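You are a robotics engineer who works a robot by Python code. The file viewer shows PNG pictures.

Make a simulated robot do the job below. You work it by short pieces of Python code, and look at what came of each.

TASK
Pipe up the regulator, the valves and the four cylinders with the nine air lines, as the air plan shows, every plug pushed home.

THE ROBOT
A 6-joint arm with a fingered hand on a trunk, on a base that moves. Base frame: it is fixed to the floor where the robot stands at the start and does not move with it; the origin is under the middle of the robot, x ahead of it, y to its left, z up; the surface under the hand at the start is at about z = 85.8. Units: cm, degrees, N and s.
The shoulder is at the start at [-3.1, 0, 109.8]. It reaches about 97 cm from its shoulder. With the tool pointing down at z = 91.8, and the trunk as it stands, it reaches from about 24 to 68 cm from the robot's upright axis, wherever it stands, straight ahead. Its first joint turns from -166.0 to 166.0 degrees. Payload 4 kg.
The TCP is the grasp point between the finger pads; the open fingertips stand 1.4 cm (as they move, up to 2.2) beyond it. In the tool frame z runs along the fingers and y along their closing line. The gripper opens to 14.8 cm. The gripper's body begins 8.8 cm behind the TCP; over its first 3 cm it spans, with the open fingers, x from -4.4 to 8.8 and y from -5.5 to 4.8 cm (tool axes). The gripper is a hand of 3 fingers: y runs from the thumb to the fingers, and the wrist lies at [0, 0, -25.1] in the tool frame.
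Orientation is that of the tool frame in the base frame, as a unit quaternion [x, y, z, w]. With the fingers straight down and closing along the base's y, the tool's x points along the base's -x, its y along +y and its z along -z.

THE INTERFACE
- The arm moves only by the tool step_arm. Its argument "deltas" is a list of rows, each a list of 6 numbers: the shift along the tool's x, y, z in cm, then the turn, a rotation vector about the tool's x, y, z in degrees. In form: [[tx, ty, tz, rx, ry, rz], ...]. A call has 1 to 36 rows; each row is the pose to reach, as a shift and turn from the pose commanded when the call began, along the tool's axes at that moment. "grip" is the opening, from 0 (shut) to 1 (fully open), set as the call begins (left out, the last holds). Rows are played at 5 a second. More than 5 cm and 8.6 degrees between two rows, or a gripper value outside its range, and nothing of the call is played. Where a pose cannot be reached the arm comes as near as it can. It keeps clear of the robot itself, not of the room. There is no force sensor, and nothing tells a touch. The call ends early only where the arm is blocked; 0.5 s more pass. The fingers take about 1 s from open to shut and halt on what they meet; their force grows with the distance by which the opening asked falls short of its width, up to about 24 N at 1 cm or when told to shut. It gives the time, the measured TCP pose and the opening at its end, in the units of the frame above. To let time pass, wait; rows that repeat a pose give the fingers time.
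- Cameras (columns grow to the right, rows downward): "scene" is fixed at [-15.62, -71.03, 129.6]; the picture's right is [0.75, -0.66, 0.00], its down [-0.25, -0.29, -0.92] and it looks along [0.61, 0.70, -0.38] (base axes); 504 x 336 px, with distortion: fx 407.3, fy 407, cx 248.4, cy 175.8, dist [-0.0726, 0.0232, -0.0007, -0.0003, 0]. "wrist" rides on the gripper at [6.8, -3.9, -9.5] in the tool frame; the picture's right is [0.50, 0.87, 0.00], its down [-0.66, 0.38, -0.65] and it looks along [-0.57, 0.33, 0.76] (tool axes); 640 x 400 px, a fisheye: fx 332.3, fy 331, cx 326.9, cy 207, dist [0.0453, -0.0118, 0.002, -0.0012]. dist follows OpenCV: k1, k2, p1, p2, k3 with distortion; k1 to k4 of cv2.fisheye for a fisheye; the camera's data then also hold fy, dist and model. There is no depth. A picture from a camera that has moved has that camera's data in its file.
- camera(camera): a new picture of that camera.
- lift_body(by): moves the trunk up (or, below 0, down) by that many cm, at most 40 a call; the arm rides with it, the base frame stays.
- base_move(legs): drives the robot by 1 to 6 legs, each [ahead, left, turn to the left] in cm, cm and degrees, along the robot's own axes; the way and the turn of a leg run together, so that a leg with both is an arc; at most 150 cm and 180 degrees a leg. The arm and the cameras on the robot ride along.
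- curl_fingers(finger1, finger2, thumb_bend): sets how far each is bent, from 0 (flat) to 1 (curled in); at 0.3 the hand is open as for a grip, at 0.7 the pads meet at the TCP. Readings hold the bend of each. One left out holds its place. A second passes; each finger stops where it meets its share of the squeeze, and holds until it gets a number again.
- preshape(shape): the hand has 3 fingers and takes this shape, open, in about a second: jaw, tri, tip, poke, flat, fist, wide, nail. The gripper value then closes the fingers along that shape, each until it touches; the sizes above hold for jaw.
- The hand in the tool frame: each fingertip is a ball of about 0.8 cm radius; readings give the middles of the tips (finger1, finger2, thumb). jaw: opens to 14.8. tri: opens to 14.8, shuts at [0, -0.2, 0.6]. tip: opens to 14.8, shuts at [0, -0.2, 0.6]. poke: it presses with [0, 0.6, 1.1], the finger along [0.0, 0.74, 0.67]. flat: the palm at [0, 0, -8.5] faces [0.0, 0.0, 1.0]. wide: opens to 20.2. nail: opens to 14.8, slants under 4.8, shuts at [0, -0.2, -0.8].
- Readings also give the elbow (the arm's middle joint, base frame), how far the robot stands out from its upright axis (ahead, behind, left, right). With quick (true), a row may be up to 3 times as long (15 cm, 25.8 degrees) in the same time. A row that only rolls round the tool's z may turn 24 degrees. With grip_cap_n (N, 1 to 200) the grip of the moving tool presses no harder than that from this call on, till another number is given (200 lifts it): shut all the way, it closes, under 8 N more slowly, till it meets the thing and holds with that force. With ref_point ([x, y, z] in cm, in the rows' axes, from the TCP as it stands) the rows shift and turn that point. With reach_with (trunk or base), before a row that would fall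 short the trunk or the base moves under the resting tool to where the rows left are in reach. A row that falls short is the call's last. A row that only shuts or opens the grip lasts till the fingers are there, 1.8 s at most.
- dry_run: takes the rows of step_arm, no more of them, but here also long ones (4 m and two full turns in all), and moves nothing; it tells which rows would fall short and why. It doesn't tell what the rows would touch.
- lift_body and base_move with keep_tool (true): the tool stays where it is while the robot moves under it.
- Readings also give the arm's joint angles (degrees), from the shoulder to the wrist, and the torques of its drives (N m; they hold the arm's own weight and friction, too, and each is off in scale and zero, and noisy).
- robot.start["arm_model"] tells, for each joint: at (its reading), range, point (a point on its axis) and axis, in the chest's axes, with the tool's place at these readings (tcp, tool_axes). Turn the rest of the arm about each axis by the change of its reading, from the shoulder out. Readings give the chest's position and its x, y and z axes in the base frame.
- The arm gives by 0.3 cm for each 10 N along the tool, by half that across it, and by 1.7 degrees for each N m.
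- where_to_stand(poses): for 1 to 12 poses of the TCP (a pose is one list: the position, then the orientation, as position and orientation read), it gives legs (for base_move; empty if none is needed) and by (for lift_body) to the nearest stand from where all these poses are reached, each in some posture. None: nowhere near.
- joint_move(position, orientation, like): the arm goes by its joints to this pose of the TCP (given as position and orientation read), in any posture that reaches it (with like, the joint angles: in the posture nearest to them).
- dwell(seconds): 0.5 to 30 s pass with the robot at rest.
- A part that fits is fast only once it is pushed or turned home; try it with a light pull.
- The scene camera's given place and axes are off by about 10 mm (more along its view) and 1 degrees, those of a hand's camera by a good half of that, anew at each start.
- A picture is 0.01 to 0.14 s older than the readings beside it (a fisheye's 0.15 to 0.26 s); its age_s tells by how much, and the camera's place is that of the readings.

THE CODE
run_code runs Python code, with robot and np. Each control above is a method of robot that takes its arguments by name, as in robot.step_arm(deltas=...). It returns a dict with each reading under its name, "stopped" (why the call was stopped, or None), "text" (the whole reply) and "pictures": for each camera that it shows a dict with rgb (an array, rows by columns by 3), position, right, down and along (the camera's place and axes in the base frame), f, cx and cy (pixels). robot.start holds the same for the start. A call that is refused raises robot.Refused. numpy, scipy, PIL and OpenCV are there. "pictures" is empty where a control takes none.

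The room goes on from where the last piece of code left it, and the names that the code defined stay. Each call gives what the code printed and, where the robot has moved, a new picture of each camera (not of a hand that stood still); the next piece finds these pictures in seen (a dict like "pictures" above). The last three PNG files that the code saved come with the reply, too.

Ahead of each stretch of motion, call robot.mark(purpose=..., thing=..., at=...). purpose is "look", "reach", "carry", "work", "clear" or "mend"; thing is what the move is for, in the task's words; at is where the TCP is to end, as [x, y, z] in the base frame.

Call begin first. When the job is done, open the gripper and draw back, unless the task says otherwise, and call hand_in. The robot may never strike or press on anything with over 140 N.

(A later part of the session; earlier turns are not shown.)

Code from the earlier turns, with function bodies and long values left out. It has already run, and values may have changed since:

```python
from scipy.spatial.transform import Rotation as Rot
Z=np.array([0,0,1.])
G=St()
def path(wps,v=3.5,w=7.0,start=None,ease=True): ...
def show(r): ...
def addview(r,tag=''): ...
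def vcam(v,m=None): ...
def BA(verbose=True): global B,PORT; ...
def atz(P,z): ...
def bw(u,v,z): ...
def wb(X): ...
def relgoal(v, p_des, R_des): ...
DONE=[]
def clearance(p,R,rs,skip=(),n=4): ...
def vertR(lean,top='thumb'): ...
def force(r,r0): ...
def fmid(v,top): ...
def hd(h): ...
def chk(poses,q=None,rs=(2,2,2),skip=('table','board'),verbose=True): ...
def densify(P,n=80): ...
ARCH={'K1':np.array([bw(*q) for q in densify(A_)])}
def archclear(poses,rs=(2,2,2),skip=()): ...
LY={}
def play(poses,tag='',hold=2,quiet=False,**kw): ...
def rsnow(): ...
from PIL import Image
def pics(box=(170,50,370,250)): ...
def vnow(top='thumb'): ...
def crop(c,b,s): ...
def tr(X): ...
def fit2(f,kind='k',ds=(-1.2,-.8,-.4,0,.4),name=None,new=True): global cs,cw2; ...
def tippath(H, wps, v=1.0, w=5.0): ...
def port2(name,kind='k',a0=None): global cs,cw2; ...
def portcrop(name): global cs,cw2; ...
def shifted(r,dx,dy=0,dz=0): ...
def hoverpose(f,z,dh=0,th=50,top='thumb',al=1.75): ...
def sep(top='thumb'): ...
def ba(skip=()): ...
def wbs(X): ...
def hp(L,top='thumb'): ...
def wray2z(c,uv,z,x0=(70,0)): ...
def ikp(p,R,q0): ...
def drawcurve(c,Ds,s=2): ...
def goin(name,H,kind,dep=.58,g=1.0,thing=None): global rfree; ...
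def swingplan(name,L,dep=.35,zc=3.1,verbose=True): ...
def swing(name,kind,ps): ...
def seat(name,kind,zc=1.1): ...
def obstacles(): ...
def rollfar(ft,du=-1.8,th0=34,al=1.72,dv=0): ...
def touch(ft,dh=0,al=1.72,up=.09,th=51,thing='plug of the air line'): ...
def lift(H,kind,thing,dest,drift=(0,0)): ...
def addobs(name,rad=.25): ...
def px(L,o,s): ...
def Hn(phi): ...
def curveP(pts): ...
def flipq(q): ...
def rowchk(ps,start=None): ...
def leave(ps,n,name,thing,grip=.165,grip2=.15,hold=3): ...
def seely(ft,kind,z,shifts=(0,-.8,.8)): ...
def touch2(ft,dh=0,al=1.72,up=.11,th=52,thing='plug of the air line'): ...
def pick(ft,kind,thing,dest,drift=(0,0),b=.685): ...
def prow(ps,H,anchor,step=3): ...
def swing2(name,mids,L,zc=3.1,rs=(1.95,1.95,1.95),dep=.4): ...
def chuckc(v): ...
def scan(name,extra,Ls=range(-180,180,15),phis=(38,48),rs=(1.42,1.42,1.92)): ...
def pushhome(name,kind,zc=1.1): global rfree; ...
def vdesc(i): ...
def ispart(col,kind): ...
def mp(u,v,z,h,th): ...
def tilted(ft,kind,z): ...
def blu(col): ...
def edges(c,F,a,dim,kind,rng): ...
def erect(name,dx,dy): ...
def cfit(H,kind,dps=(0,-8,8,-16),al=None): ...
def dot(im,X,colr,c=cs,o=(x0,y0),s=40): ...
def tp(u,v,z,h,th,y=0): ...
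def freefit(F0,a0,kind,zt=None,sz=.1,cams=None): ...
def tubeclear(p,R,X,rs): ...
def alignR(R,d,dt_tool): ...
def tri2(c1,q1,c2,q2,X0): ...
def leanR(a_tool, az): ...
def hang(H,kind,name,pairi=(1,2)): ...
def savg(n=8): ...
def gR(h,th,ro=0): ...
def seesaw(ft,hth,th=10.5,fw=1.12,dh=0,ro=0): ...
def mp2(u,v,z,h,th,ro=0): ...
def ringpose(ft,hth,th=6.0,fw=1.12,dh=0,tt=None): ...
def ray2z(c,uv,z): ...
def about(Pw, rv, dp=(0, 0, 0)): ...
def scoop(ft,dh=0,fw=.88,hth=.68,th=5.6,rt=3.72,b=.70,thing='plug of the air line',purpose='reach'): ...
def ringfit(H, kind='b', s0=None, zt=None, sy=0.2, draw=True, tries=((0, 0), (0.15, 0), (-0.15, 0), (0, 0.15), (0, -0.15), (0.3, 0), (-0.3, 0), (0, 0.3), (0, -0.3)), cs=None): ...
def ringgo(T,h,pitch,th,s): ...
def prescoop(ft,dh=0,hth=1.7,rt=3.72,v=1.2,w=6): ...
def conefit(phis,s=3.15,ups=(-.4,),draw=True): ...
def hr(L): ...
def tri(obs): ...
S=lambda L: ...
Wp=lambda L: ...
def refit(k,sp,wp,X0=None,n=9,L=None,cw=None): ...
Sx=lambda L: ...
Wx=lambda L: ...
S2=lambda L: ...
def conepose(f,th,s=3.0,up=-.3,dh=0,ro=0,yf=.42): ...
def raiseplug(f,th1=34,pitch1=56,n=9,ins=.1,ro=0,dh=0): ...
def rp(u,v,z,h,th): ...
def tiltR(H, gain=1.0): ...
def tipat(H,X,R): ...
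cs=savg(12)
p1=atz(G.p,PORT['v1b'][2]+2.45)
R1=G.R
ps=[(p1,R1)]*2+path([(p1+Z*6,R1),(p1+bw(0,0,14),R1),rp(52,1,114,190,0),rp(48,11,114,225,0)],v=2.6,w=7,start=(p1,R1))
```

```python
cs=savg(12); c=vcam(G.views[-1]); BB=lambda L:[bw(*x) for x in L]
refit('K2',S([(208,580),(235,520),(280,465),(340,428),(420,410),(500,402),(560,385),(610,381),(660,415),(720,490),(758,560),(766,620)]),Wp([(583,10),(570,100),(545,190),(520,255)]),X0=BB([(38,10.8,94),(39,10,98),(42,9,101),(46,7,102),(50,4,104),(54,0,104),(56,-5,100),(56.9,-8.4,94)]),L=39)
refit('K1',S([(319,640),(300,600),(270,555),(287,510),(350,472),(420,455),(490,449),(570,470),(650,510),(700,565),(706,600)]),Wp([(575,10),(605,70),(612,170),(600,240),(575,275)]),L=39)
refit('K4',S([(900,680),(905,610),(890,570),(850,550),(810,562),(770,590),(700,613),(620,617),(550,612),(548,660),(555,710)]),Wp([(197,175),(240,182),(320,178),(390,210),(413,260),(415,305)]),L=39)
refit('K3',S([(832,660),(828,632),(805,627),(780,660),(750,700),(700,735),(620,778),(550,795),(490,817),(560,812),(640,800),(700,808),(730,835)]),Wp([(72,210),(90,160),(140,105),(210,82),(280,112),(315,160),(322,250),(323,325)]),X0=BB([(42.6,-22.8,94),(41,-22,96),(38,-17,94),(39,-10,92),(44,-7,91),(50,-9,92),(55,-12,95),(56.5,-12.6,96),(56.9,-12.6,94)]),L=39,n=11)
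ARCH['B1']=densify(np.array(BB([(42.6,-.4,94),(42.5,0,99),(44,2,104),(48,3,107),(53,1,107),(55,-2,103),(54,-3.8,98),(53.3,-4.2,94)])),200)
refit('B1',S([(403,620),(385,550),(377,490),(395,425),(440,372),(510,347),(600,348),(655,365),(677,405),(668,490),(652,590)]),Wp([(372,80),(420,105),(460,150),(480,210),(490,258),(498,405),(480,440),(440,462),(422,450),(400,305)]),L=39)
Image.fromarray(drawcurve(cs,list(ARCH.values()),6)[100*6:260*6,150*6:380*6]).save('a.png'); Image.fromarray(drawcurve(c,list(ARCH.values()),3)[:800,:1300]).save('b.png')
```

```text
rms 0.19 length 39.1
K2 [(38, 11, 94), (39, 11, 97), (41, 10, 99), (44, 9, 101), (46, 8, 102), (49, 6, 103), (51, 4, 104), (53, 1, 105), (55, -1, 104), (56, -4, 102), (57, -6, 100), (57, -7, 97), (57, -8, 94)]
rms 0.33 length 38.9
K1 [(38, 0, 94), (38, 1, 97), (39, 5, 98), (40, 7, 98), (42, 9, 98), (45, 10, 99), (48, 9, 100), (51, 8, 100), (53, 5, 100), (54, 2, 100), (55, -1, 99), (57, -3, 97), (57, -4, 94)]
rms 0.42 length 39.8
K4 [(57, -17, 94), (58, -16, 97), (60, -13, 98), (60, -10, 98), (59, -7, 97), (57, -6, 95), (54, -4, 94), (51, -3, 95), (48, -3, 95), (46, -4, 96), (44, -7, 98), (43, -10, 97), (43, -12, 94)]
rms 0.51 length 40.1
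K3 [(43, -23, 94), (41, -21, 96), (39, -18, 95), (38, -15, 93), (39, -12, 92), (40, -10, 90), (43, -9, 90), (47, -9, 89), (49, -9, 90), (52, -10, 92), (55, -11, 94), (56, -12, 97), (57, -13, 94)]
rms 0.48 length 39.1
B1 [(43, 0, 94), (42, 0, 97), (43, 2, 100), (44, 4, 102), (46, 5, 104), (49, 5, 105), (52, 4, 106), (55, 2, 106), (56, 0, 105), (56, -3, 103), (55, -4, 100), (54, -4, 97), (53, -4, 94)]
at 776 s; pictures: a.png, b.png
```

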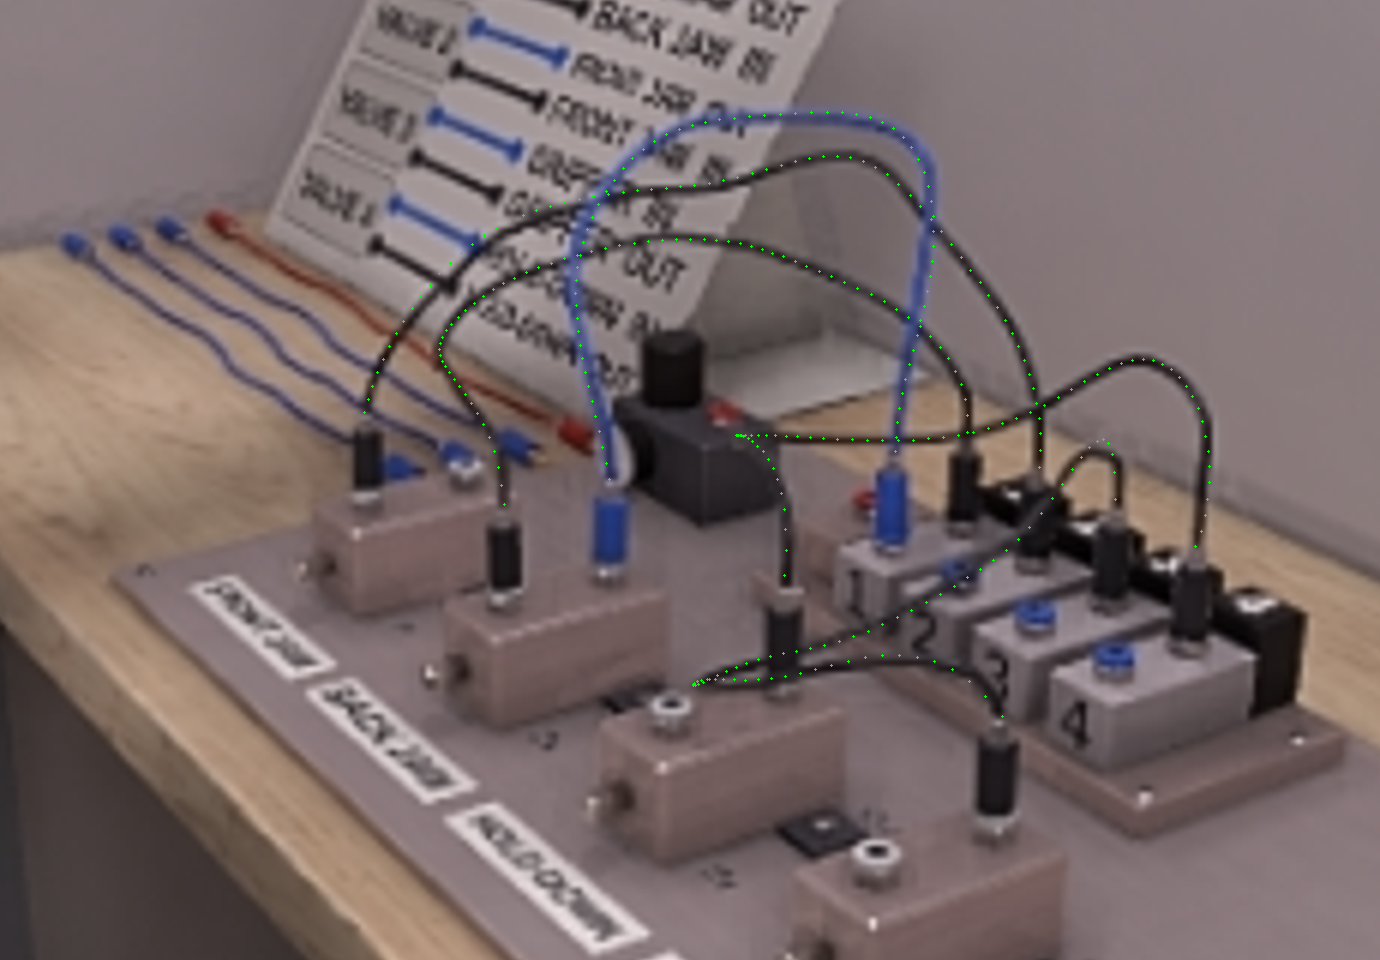

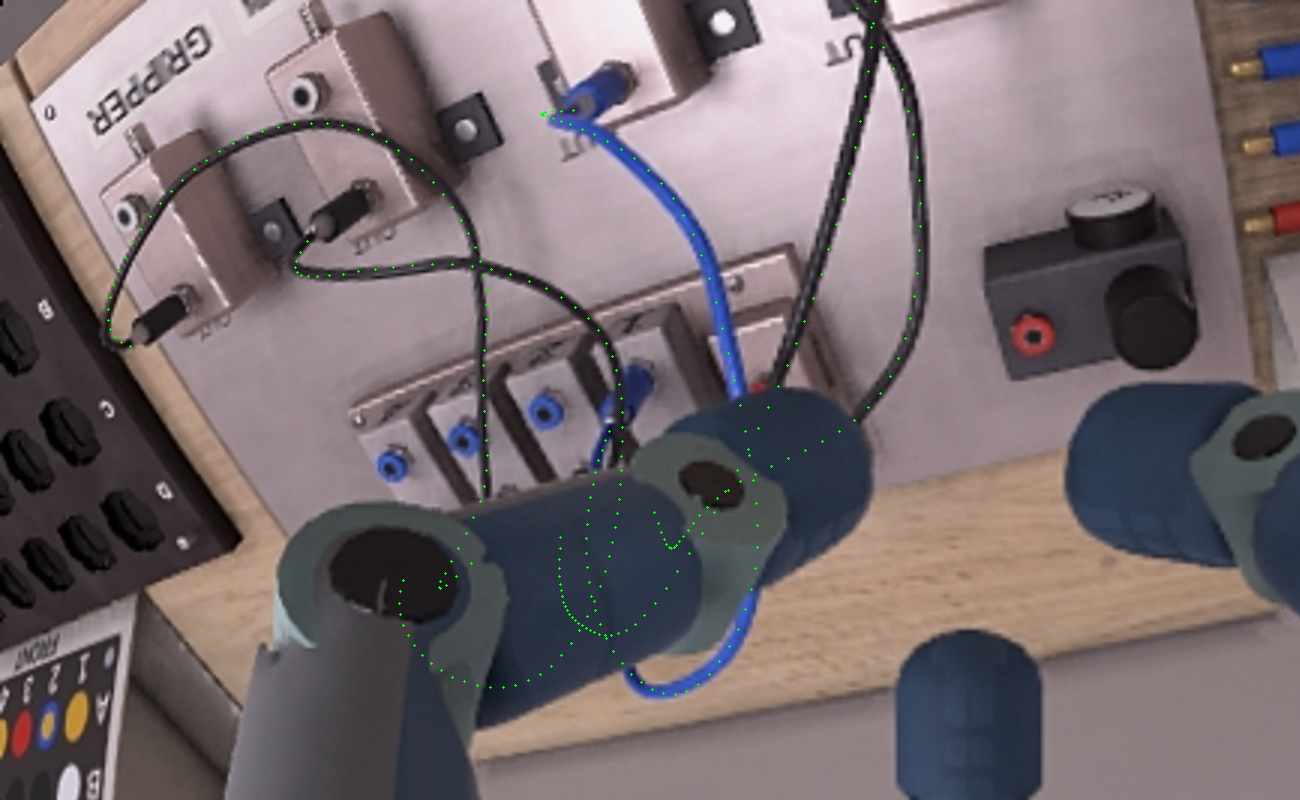

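```python
RT=4.05
ft=dict(LY['B_b'],F=bw(45.55,22.2,85.66),a=hd(-90))
ph,Rh=ringpose(ft,2.2,th=8,fw=.92,tt=[0,-RT,.58])
ps=path([rp(46.5,21,110,245,3),(ph+bw(0,.3,8),Rh),(ph,Rh)],v=2.8,w=7); rowchk(ps); chk(ps,rs=(1.7,1.7,4.05),skip=()); print(archclear(ps,rs=(1.7,1.7,4.05))[:2])
robot.mark(purpose='reach',thing='near plug of the second blue line',at=ph.tolist())
r=robot.curl_fingers(finger1=.652,finger2=.652,thumb_bend=.525); G.r=r
play(ps,tag='hover',hold=2); ft=seely(ft,'b',85.66,shifts=(0,-.4,.4)); print(rsnow())
```

```text
max row 2.7 cm 6.0 deg
rows 14 end q [-22.  45.   0.  94. -13.  42. -48.] min margin [141.  73.  99.  53. 151.  49. 122.] min q6 42 max step 3 err 0.02 clear ((1.31, 'f1.2', 'table'), 13)
[(9.1, 'th.2', 'B1', 0), (9.4, 'th.0', 'K1', 10)]
t 780.0 pos [49.12, 17.87, 87.92] err [-0.01  0.41  0.05] rot err [-0.03  0.35 -0.24] gap 3.74 stopped None
  tips [[1.46, 0.94, 0.57], [-1.46, 0.98, 0.64], [0.01, -4.04, 0.61]] bend [0.65, 0.65, 0.52] 
  q [-22.7, 45.7, 0.0, 93.2, -12.4, 42.4, -48.0] tau [-0.54, -22.69, -0.09, -4.84, -0.13, -0.03, 0.05]
lying [45.65 21.76 85.67] heading -90.3 phi 82.0 skew 0.1 | along -4.88 up 1.45 side -0.20 n [29] rms 0.15
[1.74 1.76 4.04]
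at 780 s; pictures: scene, wrist, a.png
```

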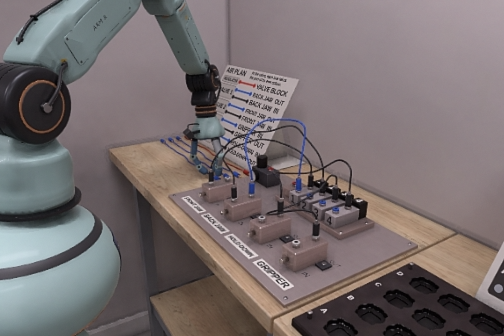

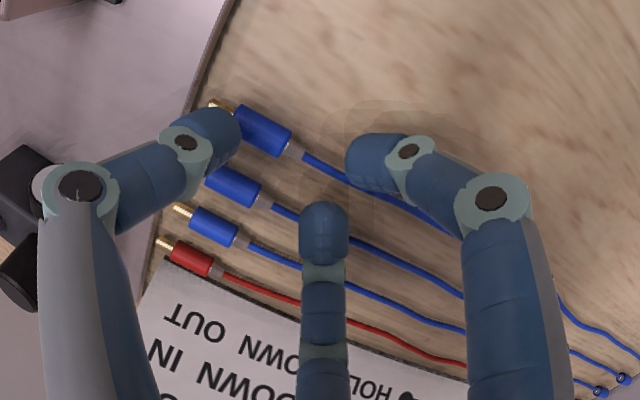

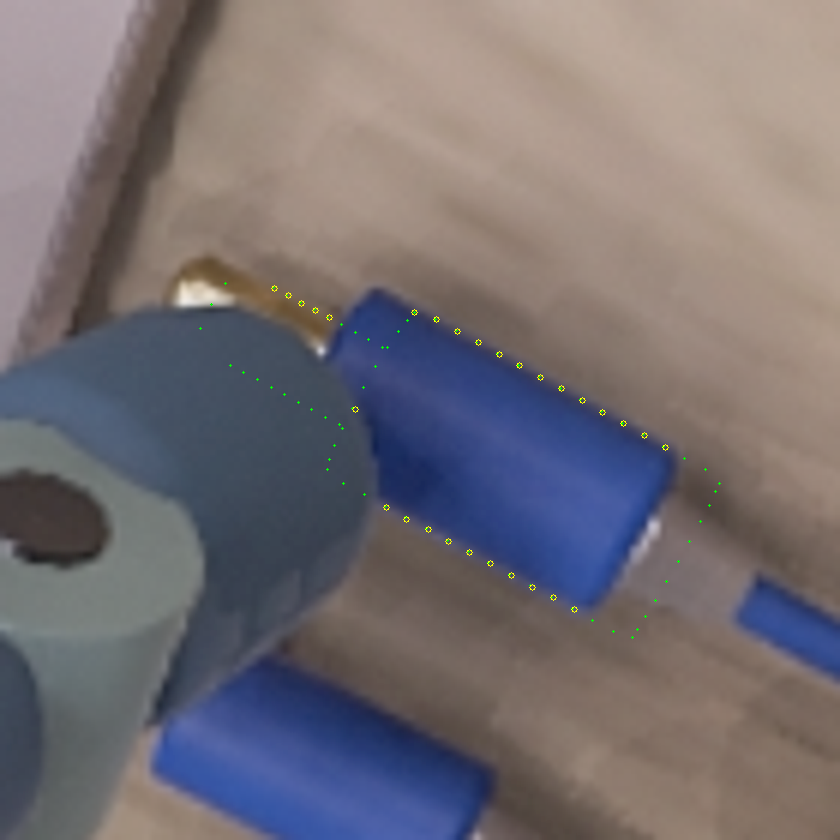

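```python
ft=seely(ft,'b',85.66,shifts=(.4,.3,.5))
vw=G.views[-1]; pg=relgoal(vw,*ringpose(ft,1.6,th=8,fw=.92,tt=[0,-RT,.58])); print(wb(pg[0]-G.p),clearance(*ringpose(ft,.85,th=8,fw=.92,tt=[0,-RT,.58]),(1.7,1.7,4.05),n=4))
play([((G.p+pg[0])/2,pg[1]),pg],tag='over',hold=2); ft=seely(ft,'b',85.66,shifts=(0,-.2,.2))
```

```text
lying [45.65 21.45 85.69] heading -90.2 phi 82.1 skew -0.0 | along -5.19 up 1.45 side -0.18 n [49] rms 0.44
[ 0.17 -1.16 -0.55] [(-0.01, 'f1.2', 'table'), (0.66, 'th.2', 'board'), (4.25, 'th.1', 'FJfoot'), (5.99, 'th.1', 'FJ')]
t 780.9 pos [49.13, 16.48, 87.43] err [0.03 0.2  0.11] rot err [ 0.32  0.14 -0.38] gap 3.74 stopped None
  tips [[1.46, 0.94, 0.57], [-1.46, 0.98, 0.64], [0.01, -4.04, 0.61]] bend [0.65, 0.65, 0.52] 
  q [-21.3, 45.5, 0.0, 94.9, -12.5, 40.3, -49.1] tau [-0.68, -22.06, -0.02, -5.04, -0.2, 0.13, 0.05]
lying [45.69 21.29 85.67] heading -89.9 phi 82.4 skew -0.4 | along -3.91 up 0.94 side 0.07 n [61] rms 0.46
at 781 s; pictures: scene, wrist, a.png
```

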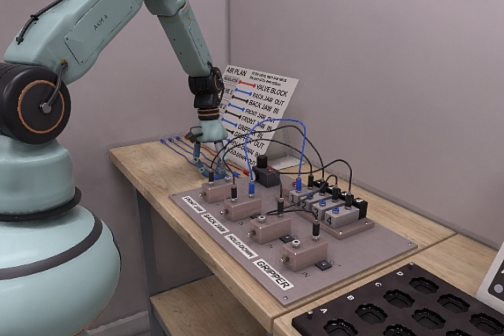

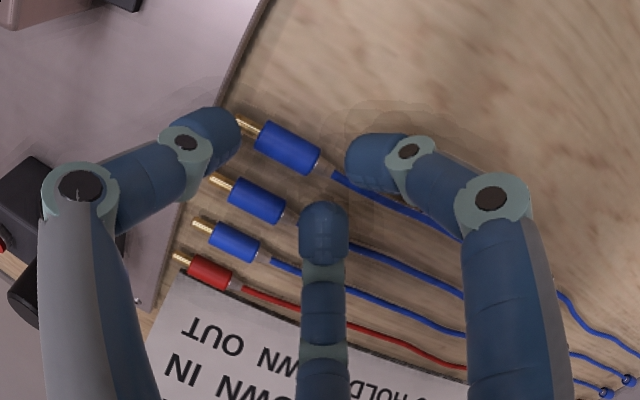

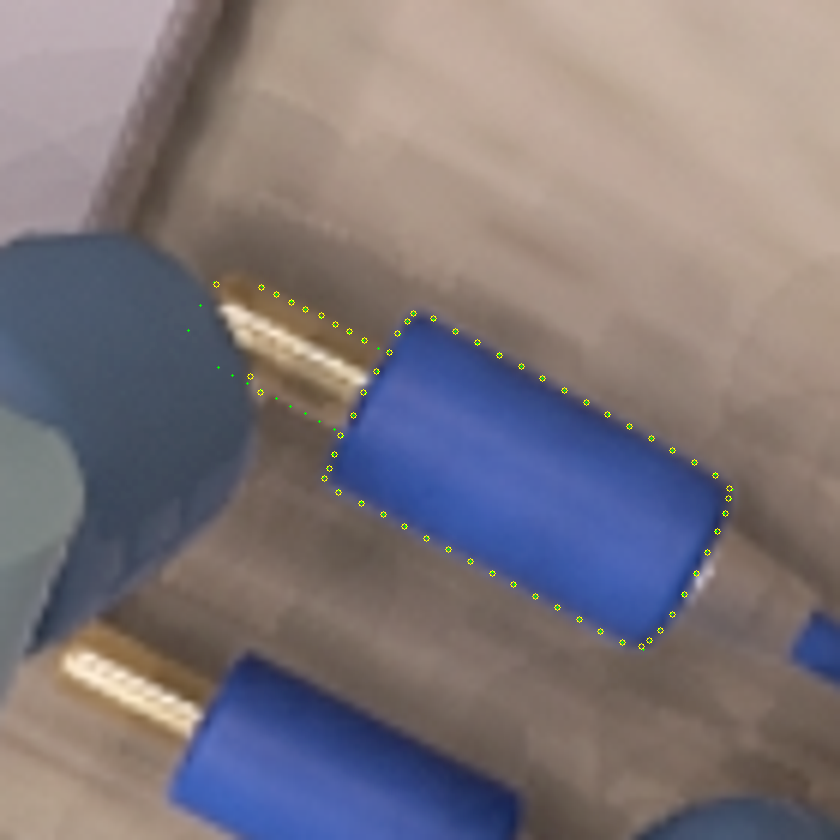

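```python
r0=G.r; scoop(ft,fw=.84,hth=.77,th=6.3,rt=RT,b=.697,thing='near plug of the second blue line'); print(force(G.r,r0)); Hc=conefit((72,80),s=3.6,ups=(-.1,.2))
```

```text
782.0 None
t 783.0 pos [49.07, 16.71, 86.71] err [0.   0.21 0.15] rot err [-0.1   0.2  -0.18] gap 3.1 stopped None
  tips [[0.78, 0.37, 0.69], [-1.14, 0.52, 0.66], [0.01, -4.07, 0.61]] bend [0.69, 0.68, 0.52] 
  q [-21.1, 46.0, 0.0, 95.2, -11.6, 38.6, -50.3] tau [-0.76, -20.77, -0.22, -4.3, -0.18, -0.14, 0.09]
sep 1.93
[array([44.86, 24.82, 85.87]), array([46.78, 24.98, 85.88]), array([45.64, 20.42, 86.46])]
[-0.57 -0.4   3.52]
phi 78.6 skew 1.7 | along -3.73 up -0.06 side 0.08 n [51] rms 0.42 axis pt [-0.08 -0.28  0.76]
at 783 s; pictures: scene, wrist, a.png
```

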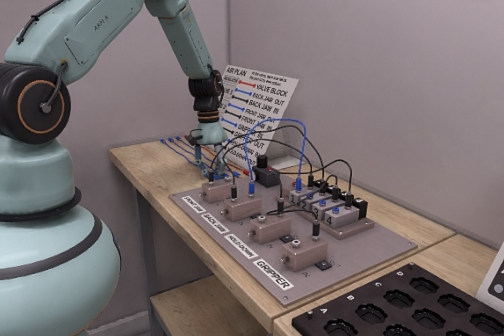

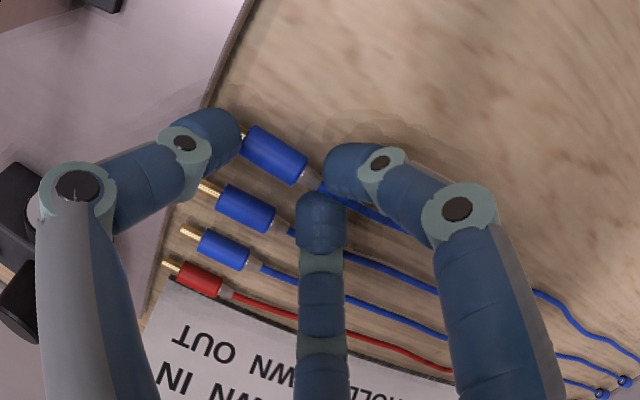

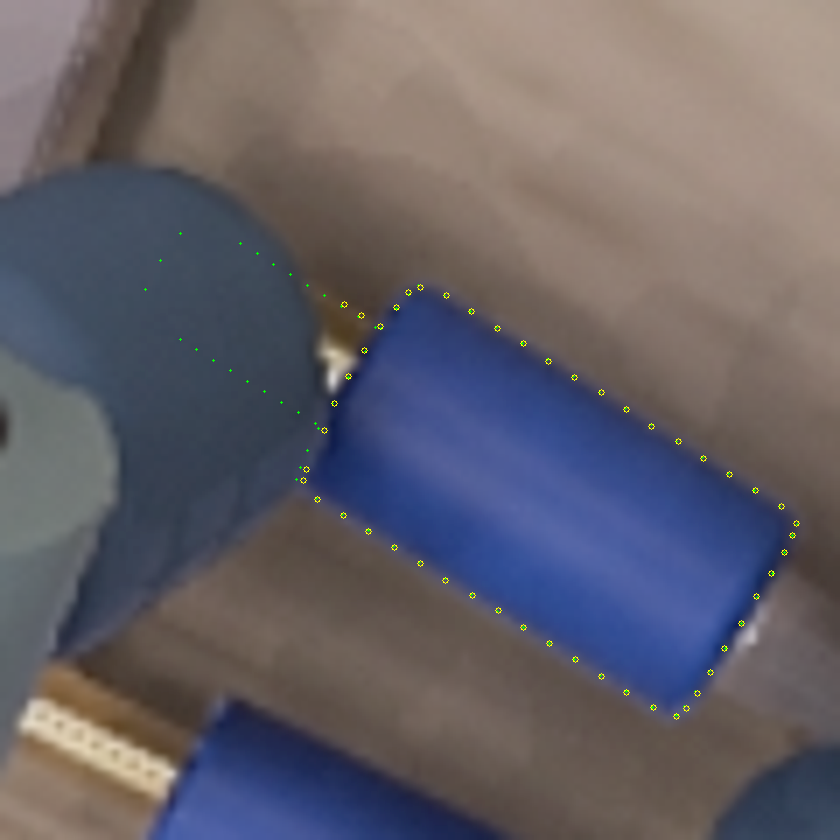

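```python
robot.mark(purpose='carry',thing='near plug of the second blue line',at=(PORT['FJout']+Z*5).tolist())
play([(G.p+bw(-.1*k,-.05*k,dz),G.R) for k,dz in [(0,.4),(.5,1.1),(1.5,2.2),(3,3.4),(4,4.2)]],tag='lift',hold=0); print(sep()); Hc=conefit((55,65,75),s=3.7,ups=(-.1,),draw=False)
if 1.6<sep()<2.1:
    r=robot.curl_fingers(thumb_bend=.672); G.r=r; show(r); v=addview(r,'thumb'); print(sep()); Hc=conefit((30,40,50),s=3.7,ups=(0,))
```

```text
t 784.9 pos [48.68, 16.44, 90.78] err [0.04 0.07 0.02] rot err [ 0.01  0.19 -0.18] gap 3.01 stopped None
  tips [[0.67, 0.36, 0.69], [-1.05, 0.4, 0.65], [0.01, -4.07, 0.61]] bend [0.7, 0.68, 0.52] 
  q [-21.2, 40.8, 0.0, 96.9, -10.8, 42.0, -51.3] tau [0.09, -21.49, -0.01, -5.0, -0.12, 0.03, 0.03]
1.72
phi 78.1 skew -2.2 | along -3.76 up 0.10 side 0.01 n [33] rms 0.29 axis pt [-0.21 -0.34  0.93]
t 786.1 pos [48.68, 16.43, 90.75] err [ 0.04  0.06 -0.01] rot err [ 0.01  0.19 -0.18] gap 0.05 stopped None
  tips [[0.67, 0.36, 0.69], [-1.05, 0.4, 0.65], [0.01, -1.0, 0.5]] bend [0.7, 0.68, 0.68] 
  q [-21.2, 40.9, 0.0, 96.8, -10.8, 42.1, -51.3] tau [-0.35, -21.44, -0.11, -5.36, -0.12, 0.06, 0.03]
1.72
phi 44.1 skew -6.9 | along -3.90 up 0.05 side 0.07 n [36] rms 0.51 axis pt [-0.23 -0.21  1.36]
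at 786 s; pictures: scene, wrist, a.png
```

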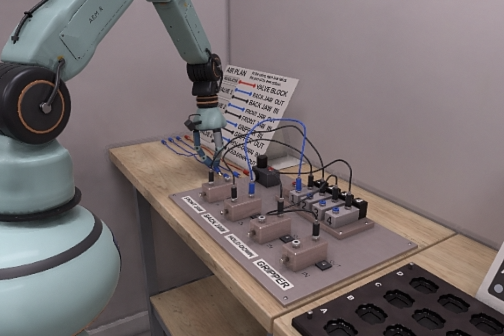

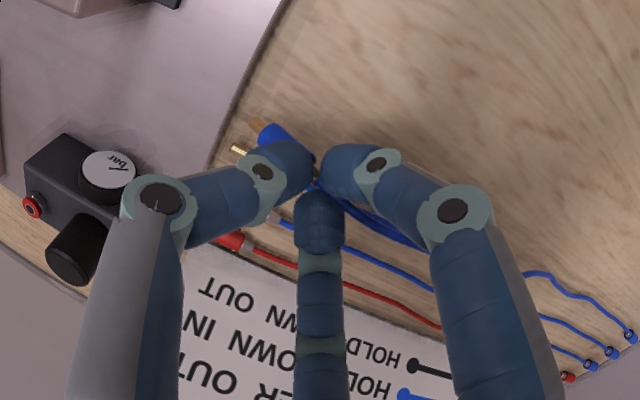

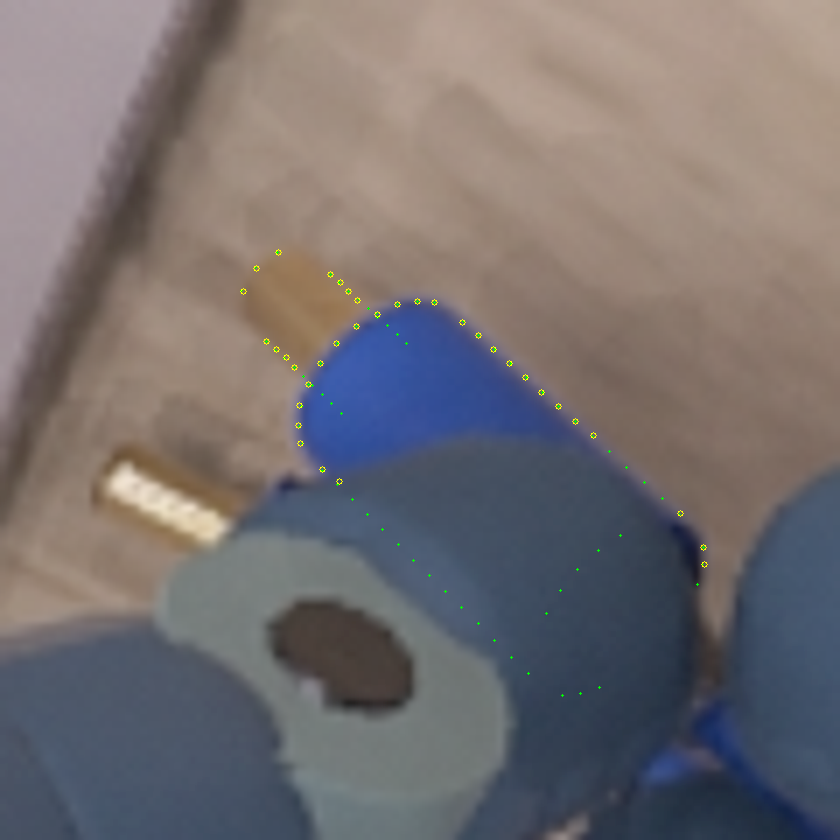

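```python
def plan(W,v=1.8,w=6.5,rs=(1,1,1.3),anchor='FJout',step=4):
    ps=path(hr(W),v=v,w=w); rowchk(ps); Q=chk(ps,rs=rs); print(archclear(ps,rs=rs)[:3]); prow(ps,Hc,anchor,step); return ps
P=PORT['FJout']
for L in (100,115,130,145):
    p,R=rp(42.6,10.8,P[2]+3.4,L,-45); q=ikp(p,R,[-20,30,0,110,-70,50,100]); Rv=vertR(hd(L))
    print(L,np.round(q),clearance(p,R,(1,1,1.3),('c_FJout',),2),archclear([(p,R)],(1,1,1.3))[:2],'chuck',clearance(P+Z*2,Rv,(1.5,1.5,1.5),('c_FJout',),1))
W=[(45,24,96,-100,0),(44.5,21,102,-150,-15),(43.5,17.5,102.5,-200,-33),(42.8,13.6,98.6,-235,-45)]
ps=plan(W)
```

```text
100 [-26.  42.   0. 105. -47.  64. 151.   0.] [(1.45, 'f2.1', 'P_FJin'), (2.17, 'th.2', 'FJ')] [(-0.6, 'f2.1', 'K2', 0), (1.9, 'f2.1', 'K1', 0)] chuck [(1.21, 'f2.1', 'P_FJin')]
115 [-28.  38.   0. 115. -60.  56. 152.   0.] [(1.6, 'f2.1', 'P_FJin'), (2.13, 'th.2', 'FJ')] [(-1.1, 'f2.1', 'K2', 0), (1.3, 'f2.1', 'K1', 0)] chuck [(1.63, 'f2.2', 'FJ')]
130 [-29.  34.   0. 124. -76.  49. 156.   0.] [(1.69, 'th.1', 'P_FJin'), (2.03, 'th.1', 'FJ')] [(-0.4, 'f2.1', 'K2', 0), (0.6, 'f2.1', 'K1', 0)] chuck [(1.63, 'f2.2', 'FJ')]
145 [-28.  31.   0. 133. -96.  44. 163.   0.] [(0.79, 'th.1', 'P_FJin'), (1.56, 'th.1', 'c_FJin')] [(-0.2, 'f2.1', 'K1', 0), (0.4, 'f2.1', 'K2', 0)] chuck [(0.96, 'th.1', 'P_FJin')]
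max row 1.7 cm 6.3 deg
rows 27 end q [-32.  31.   0. 118. -62.  56. 146.] min margin [132.  79.  99.  20.  96.  59.  26.] min q6 20 max step 18 err 0.02 clear ((5.21, 'th.2', 'P_FJin'), 26)
[(1.1, 'f2.1', 'K2', 26), (2.6, 'f2.2', 'K1', 26), (7.8, 'f2.1', 'B1', 26)]
0 tip [45.9 20.6 87.7] head -82 pitch -40 | anchor dist 13.8 az 78 plug (14.1, 'K2') (9.4, 'cam', 'K2')
4 tip [44.7 20.1 93.4] head -96 pitch -47 | anchor dist 12.7 az 79 plug (11.5, 'K2') (7.7, 'th.0', 'K2')
8 tip [43.4 19.5 96.5] head -117 pitch -54 | anchor dist 12.6 az 80 plug (9.8, 'K2') (7.8, 'th.0', 'K2')
12 tip [42.6 18.9 97.5] head -139 pitch -62 | anchor dist 12.1 az 81 plug (8.9, 'K2') (8.1, 'th.1', 'K2')
16 tip [42.3 18.2 97.4] head -153 pitch -69 | anchor dist 11.1 az 82 plug (8.1, 'K2') (6.5, 'f2.1', 'K2')
20 tip [42.3 16.9 97.4] head -168 pitch -78 | anchor dist 9.9 az 84 plug (6.9, 'K2') (4.9, 'f2.1', 'K2')
24 tip [42.3 14.2 94.8] head -151 pitch -82 | anchor dist 6.3 az 87 plug (4.6, 'K2') (2.3, 'f2.1', 'K2')
26 tip [42.3 13.1 93.4] head -138 pitch -83 | anchor dist 4.6 az 89 plug (4.1, 'K2') (1.1, 'f2.1', 'K2')
at 786 s; pictures: none, as the robot has not moved
```

```python
W[-1]=(42.9,13.3,98.6,-230,-45); ps=path(hr(W),v=1.8,w=6.5)
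play(ps,tag='carry',hold=3); print(sep()); t=ba(); Hc=conefit((35,45,55),s=3.85,ups=(0,),draw=False); H=hang(Hc,'b','FJout',pairi=(0,1)); pics()
```

```text
t 792.7 pos [44.13, 6.83, 98.72] err [0.01 0.16 0.05] rot err [ 0.08 -0.11 -0.15] gap 0.29 stopped None
  tips [[0.64, 0.32, 0.73], [-1.05, 0.4, 0.65], [0.0, -1.35, 0.56]] bend [0.7, 0.68, 0.67] 
  q [-31.7, 29.4, 0.0, 120.9, -67.0, 52.8, 146.8] tau [-0.59, -17.06, -0.05, -4.19, -0.42, 0.49, 0.03]
1.69
phi 87.3 skew 1.3 | along -3.27 up 1.57 side 0.04 n [5] rms 0.34 axis pt [-0.16  0.16  2.27]
tip-port [-1.41  5.17  4.49] axis [-0.32  0.65 -0.7 ] [12, 5] 0.69 along 3.18 tool [ 0.17 -0.99 -0.  ]
at 793 s; pictures: scene, wrist, a.png, w.png, s.png
```

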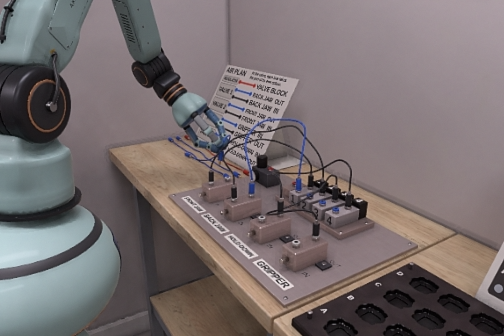

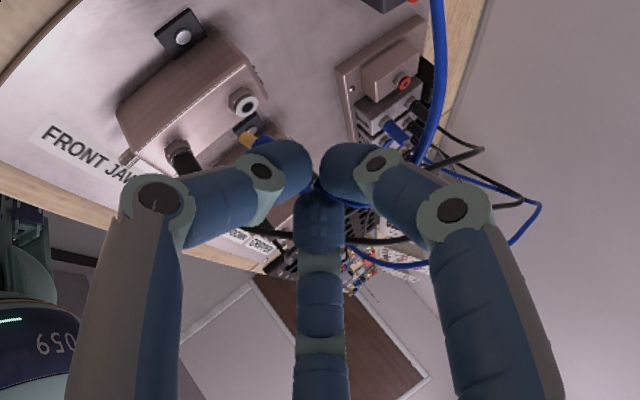

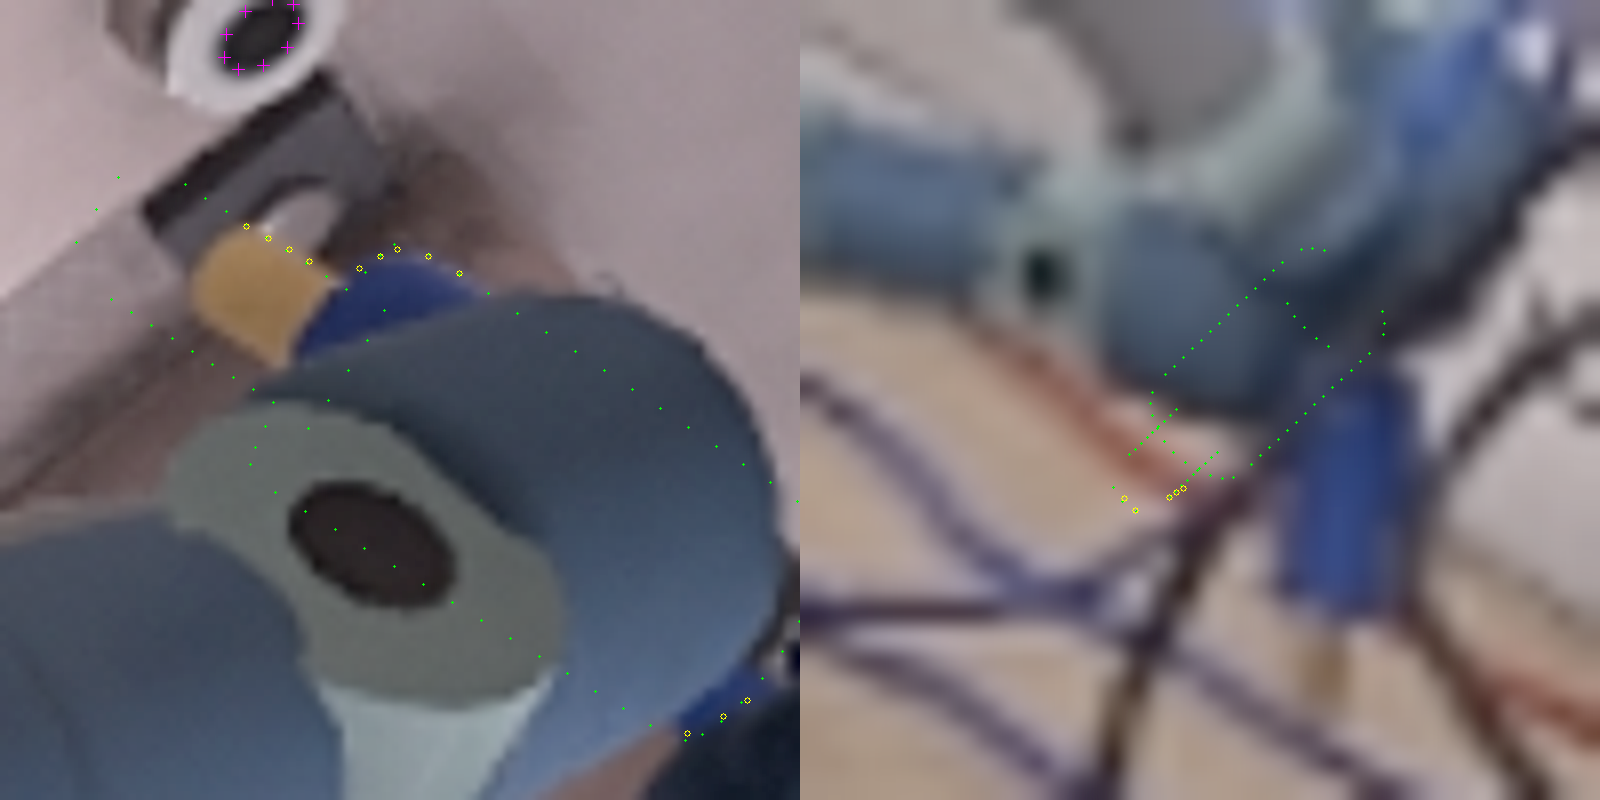

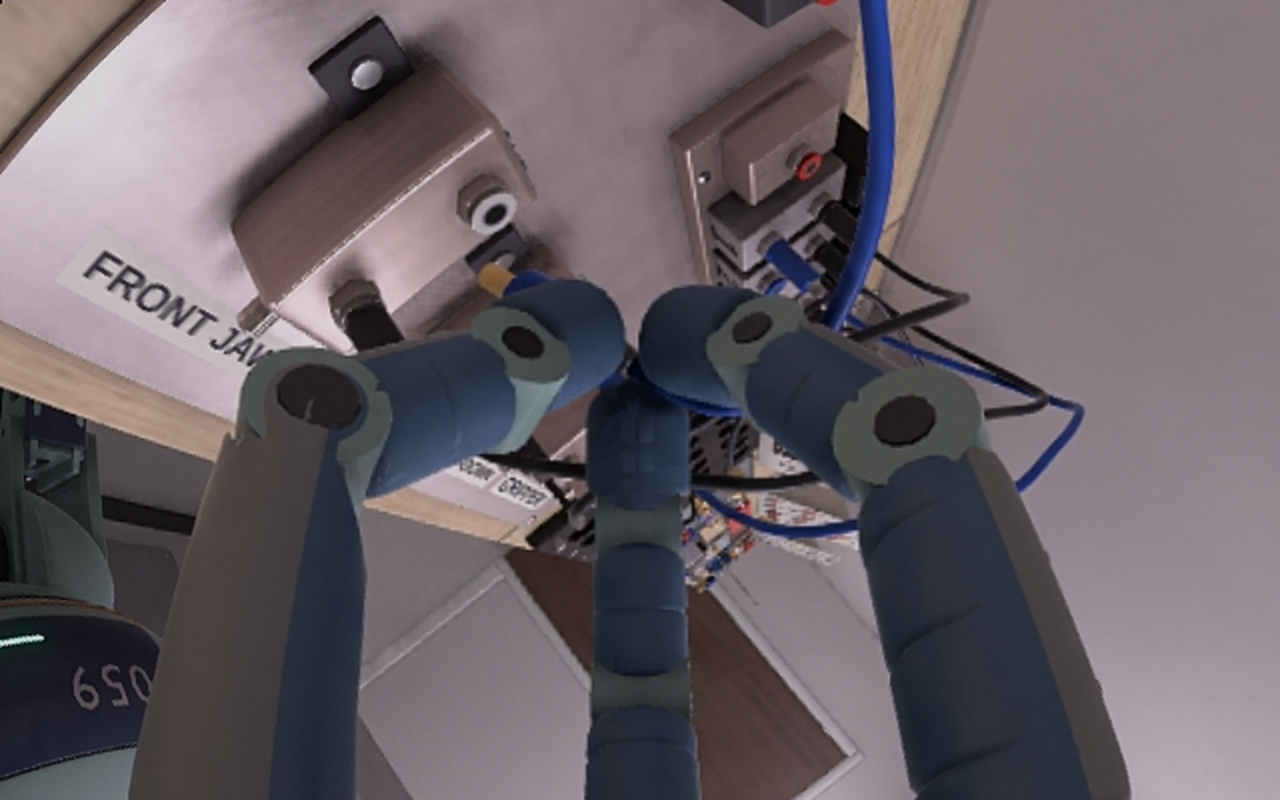

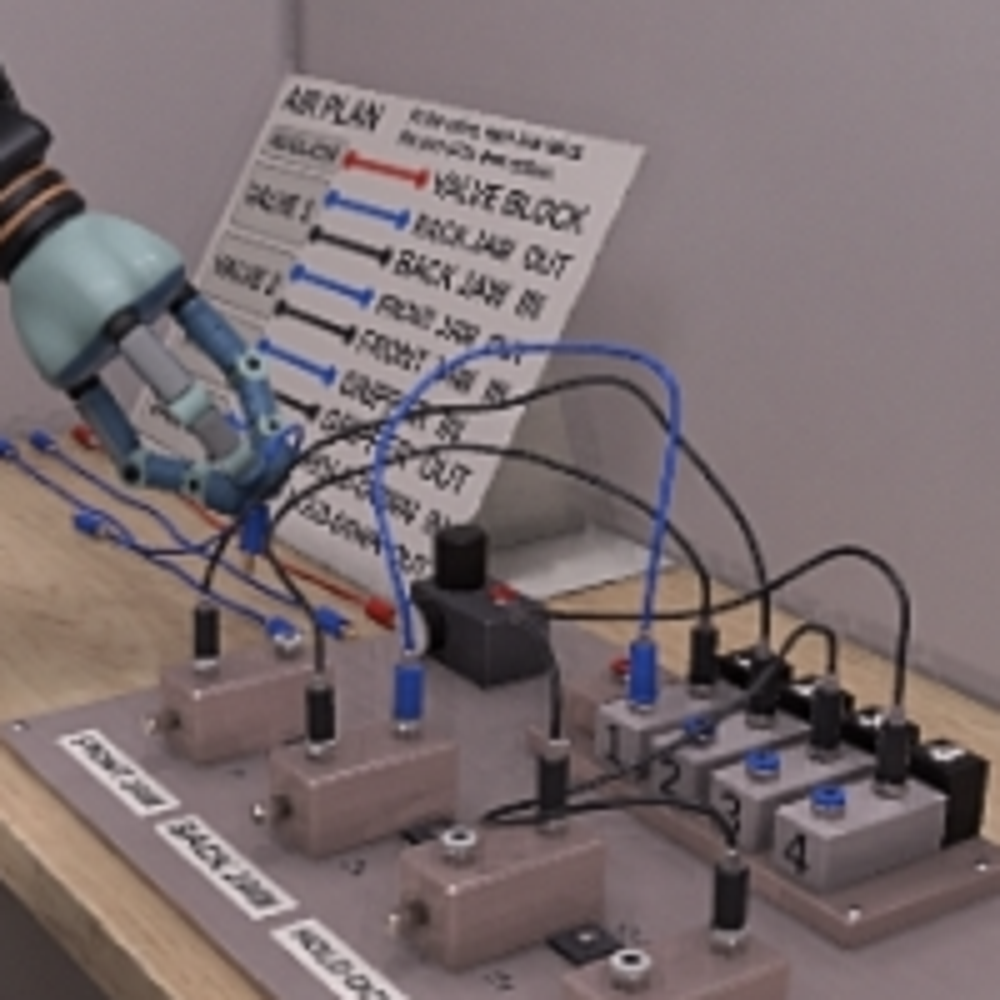

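```python
def mkH(phi,sk,s=3.85):
    a=np.array([np.sin(np.radians(sk)),-np.cos(np.radians(sk))*np.sin(np.radians(phi)),np.cos(np.radians(sk))*np.cos(np.radians(phi))]); return dict(F=fmid(G.views[-1],'thumb')+a*s,a=a)
H=hang(mkH(47,-19),'b','FJout',pairi=(0,1))
```

```text
tip-port [-1.15  1.84  2.83] axis [-0.25 -0.16 -0.95] [20, 39] 0.41 along 3.83 tool [-0.3  -0.7   0.65]
at 793 s; pictures: a.png
```

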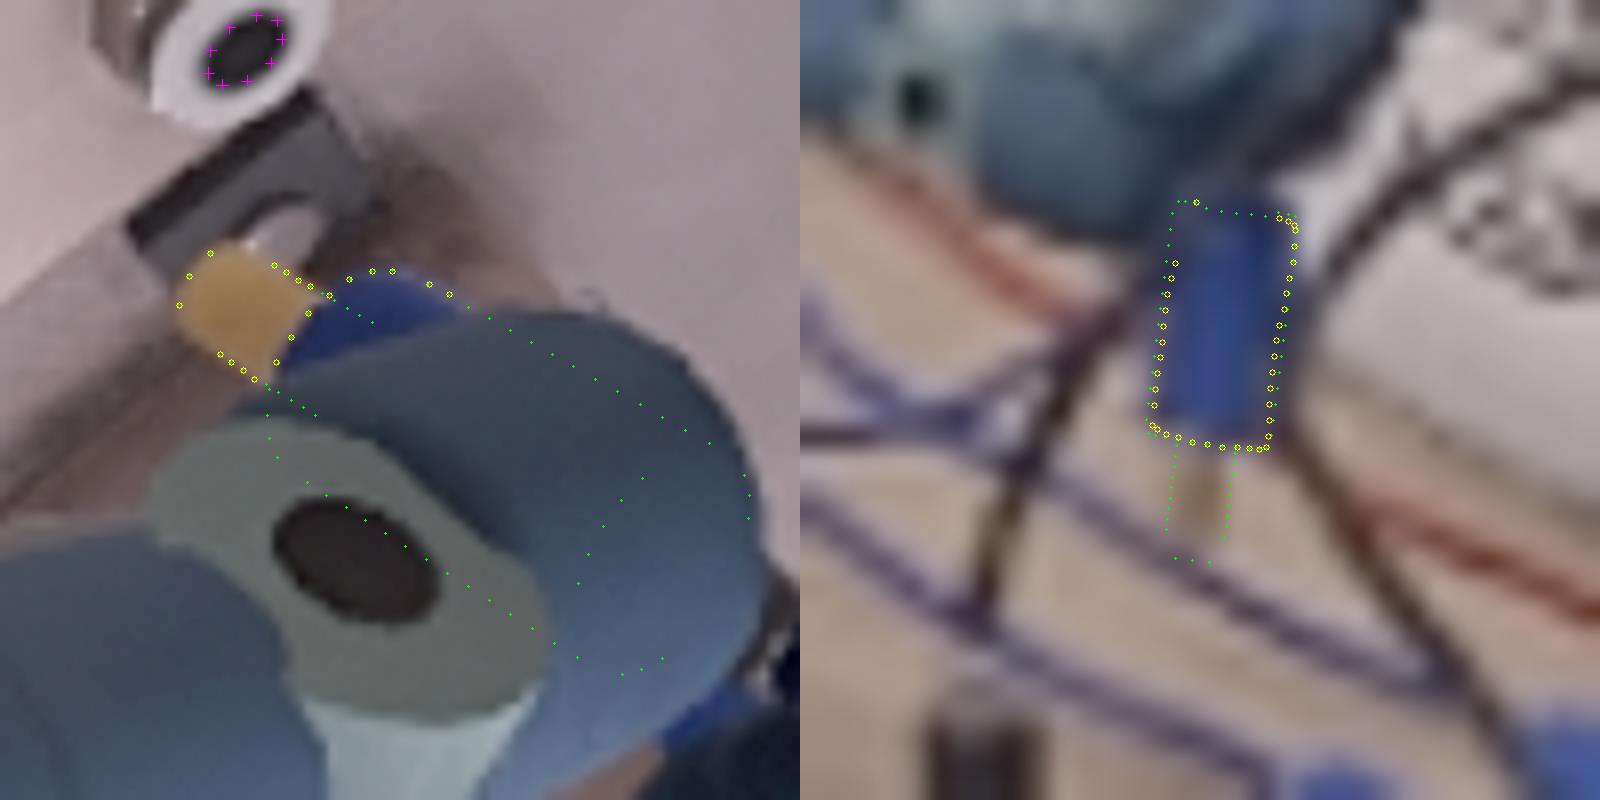

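```python
for az in (105,120,135,150):
    R=leanR(H['a'],az); p=P-Z*.6-R.apply(H['F']+H['a']*1.2)-Z*.9; q=ikp(p,R,G.r['joint angles']); print(az,np.round(q),clearance(p,R,(1,1,1.3),('c_FJout',),3),archclear([(p,R)],(1,1,1.3))[:2],'turn %.0f'%np.degrees((R*G.R.inv()).magnitude()))
```

```text
105 [-28.  42.   0. 106. -53.  65. 176.   0.] [(0.82, 'f2.1', 'P_FJin'), (2.46, 'th.2', 'FJ'), (3.57, 'f2.2', 'c_FJin')] [(-0.2, 'f2.1', 'K2', 0), (0.9, 'f1.1', 'K1', 0)] turn 44
120 [-30.  39.   0. 117. -66.  58. 179.   0.] [(0.84, 'f2.1', 'P_FJin'), (2.47, 'th.2', 'FJ'), (3.58, 'f2.2', 'c_FJin')] [(-0.9, 'f2.1', 'K2', 0), (1.3, 'f1.1', 'K1', 0)] turn 31
135 [-31.  35.   0. 127. -84.  52. 185.   0.] [(1.13, 'f2.1', 'P_FJin'), (2.43, 'th.2', 'FJ'), (3.31, 'th.2', 'c_FJin')] [(-0.5, 'f2.1', 'K2', 0), (1.6, 'f2.1', 'K1', 0)] turn 21
150 [ -29.   33.    0.  136. -105.   49.  193.    0.] [(1.69, 'f2.1', 'P_FJin'), (2.33, 'th.1', 'FJ'), (2.61, 'th.1', 'c_FJin')] [(0.4, 'f2.1', 'K2', 0), (0.8, 'f2.1', 'K1', 0)] turn 18
at 793 s; pictures: none, as the robot has not moved
```

```python
res=[]
for az in range(90,166,10):
    R0=leanR(H['a'],az)
    for tl in (0,3,6,9):
        for ta in (range(0,360,30) if tl else [0]):
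            R=Rot.from_rotvec(np.cross(-Z,hd(ta))*np.radians(tl))*R0; p=P-Z*.6-R.apply(H['F']+H['a']*1.2)-Z*.8; q=ikp(p,R,G.r['joint angles'])
            if q[6]<166 and q[3]<141: res.append((tl,az,ta,np.round(q[3:7]).tolist(),clearance(p,R,(1,1,1.3),('c_FJout',),1)[0],round(np.degrees((R*G.R.inv()).magnitude()))))
res.sort(key=lambda x:(x[0],x[5]))
for tl in (0,3,6,9):
    for x in [y for y in res if y[0]==tl][:4]: print(x)
```

```text
(9, 130, 180, [118.0, -67.0, 52.0, 165.0], (2.04, 'f2.1', 'P_FJin'), 19)
(9, 120, 180, [111.0, -58.0, 58.0, 163.0], (1.9, 'f2.1', 'P_FJin'), 27)
(9, 120, 210, [110.0, -59.0, 62.0, 165.0], (1.78, 'f2.1', 'P_FJin'), 27)
(9, 120, 150, [114.0, -59.0, 53.0, 165.0], (1.79, 'f2.1', 'P_FJin'), 29)
at 793 s; pictures: none, as the robot has not moved
```

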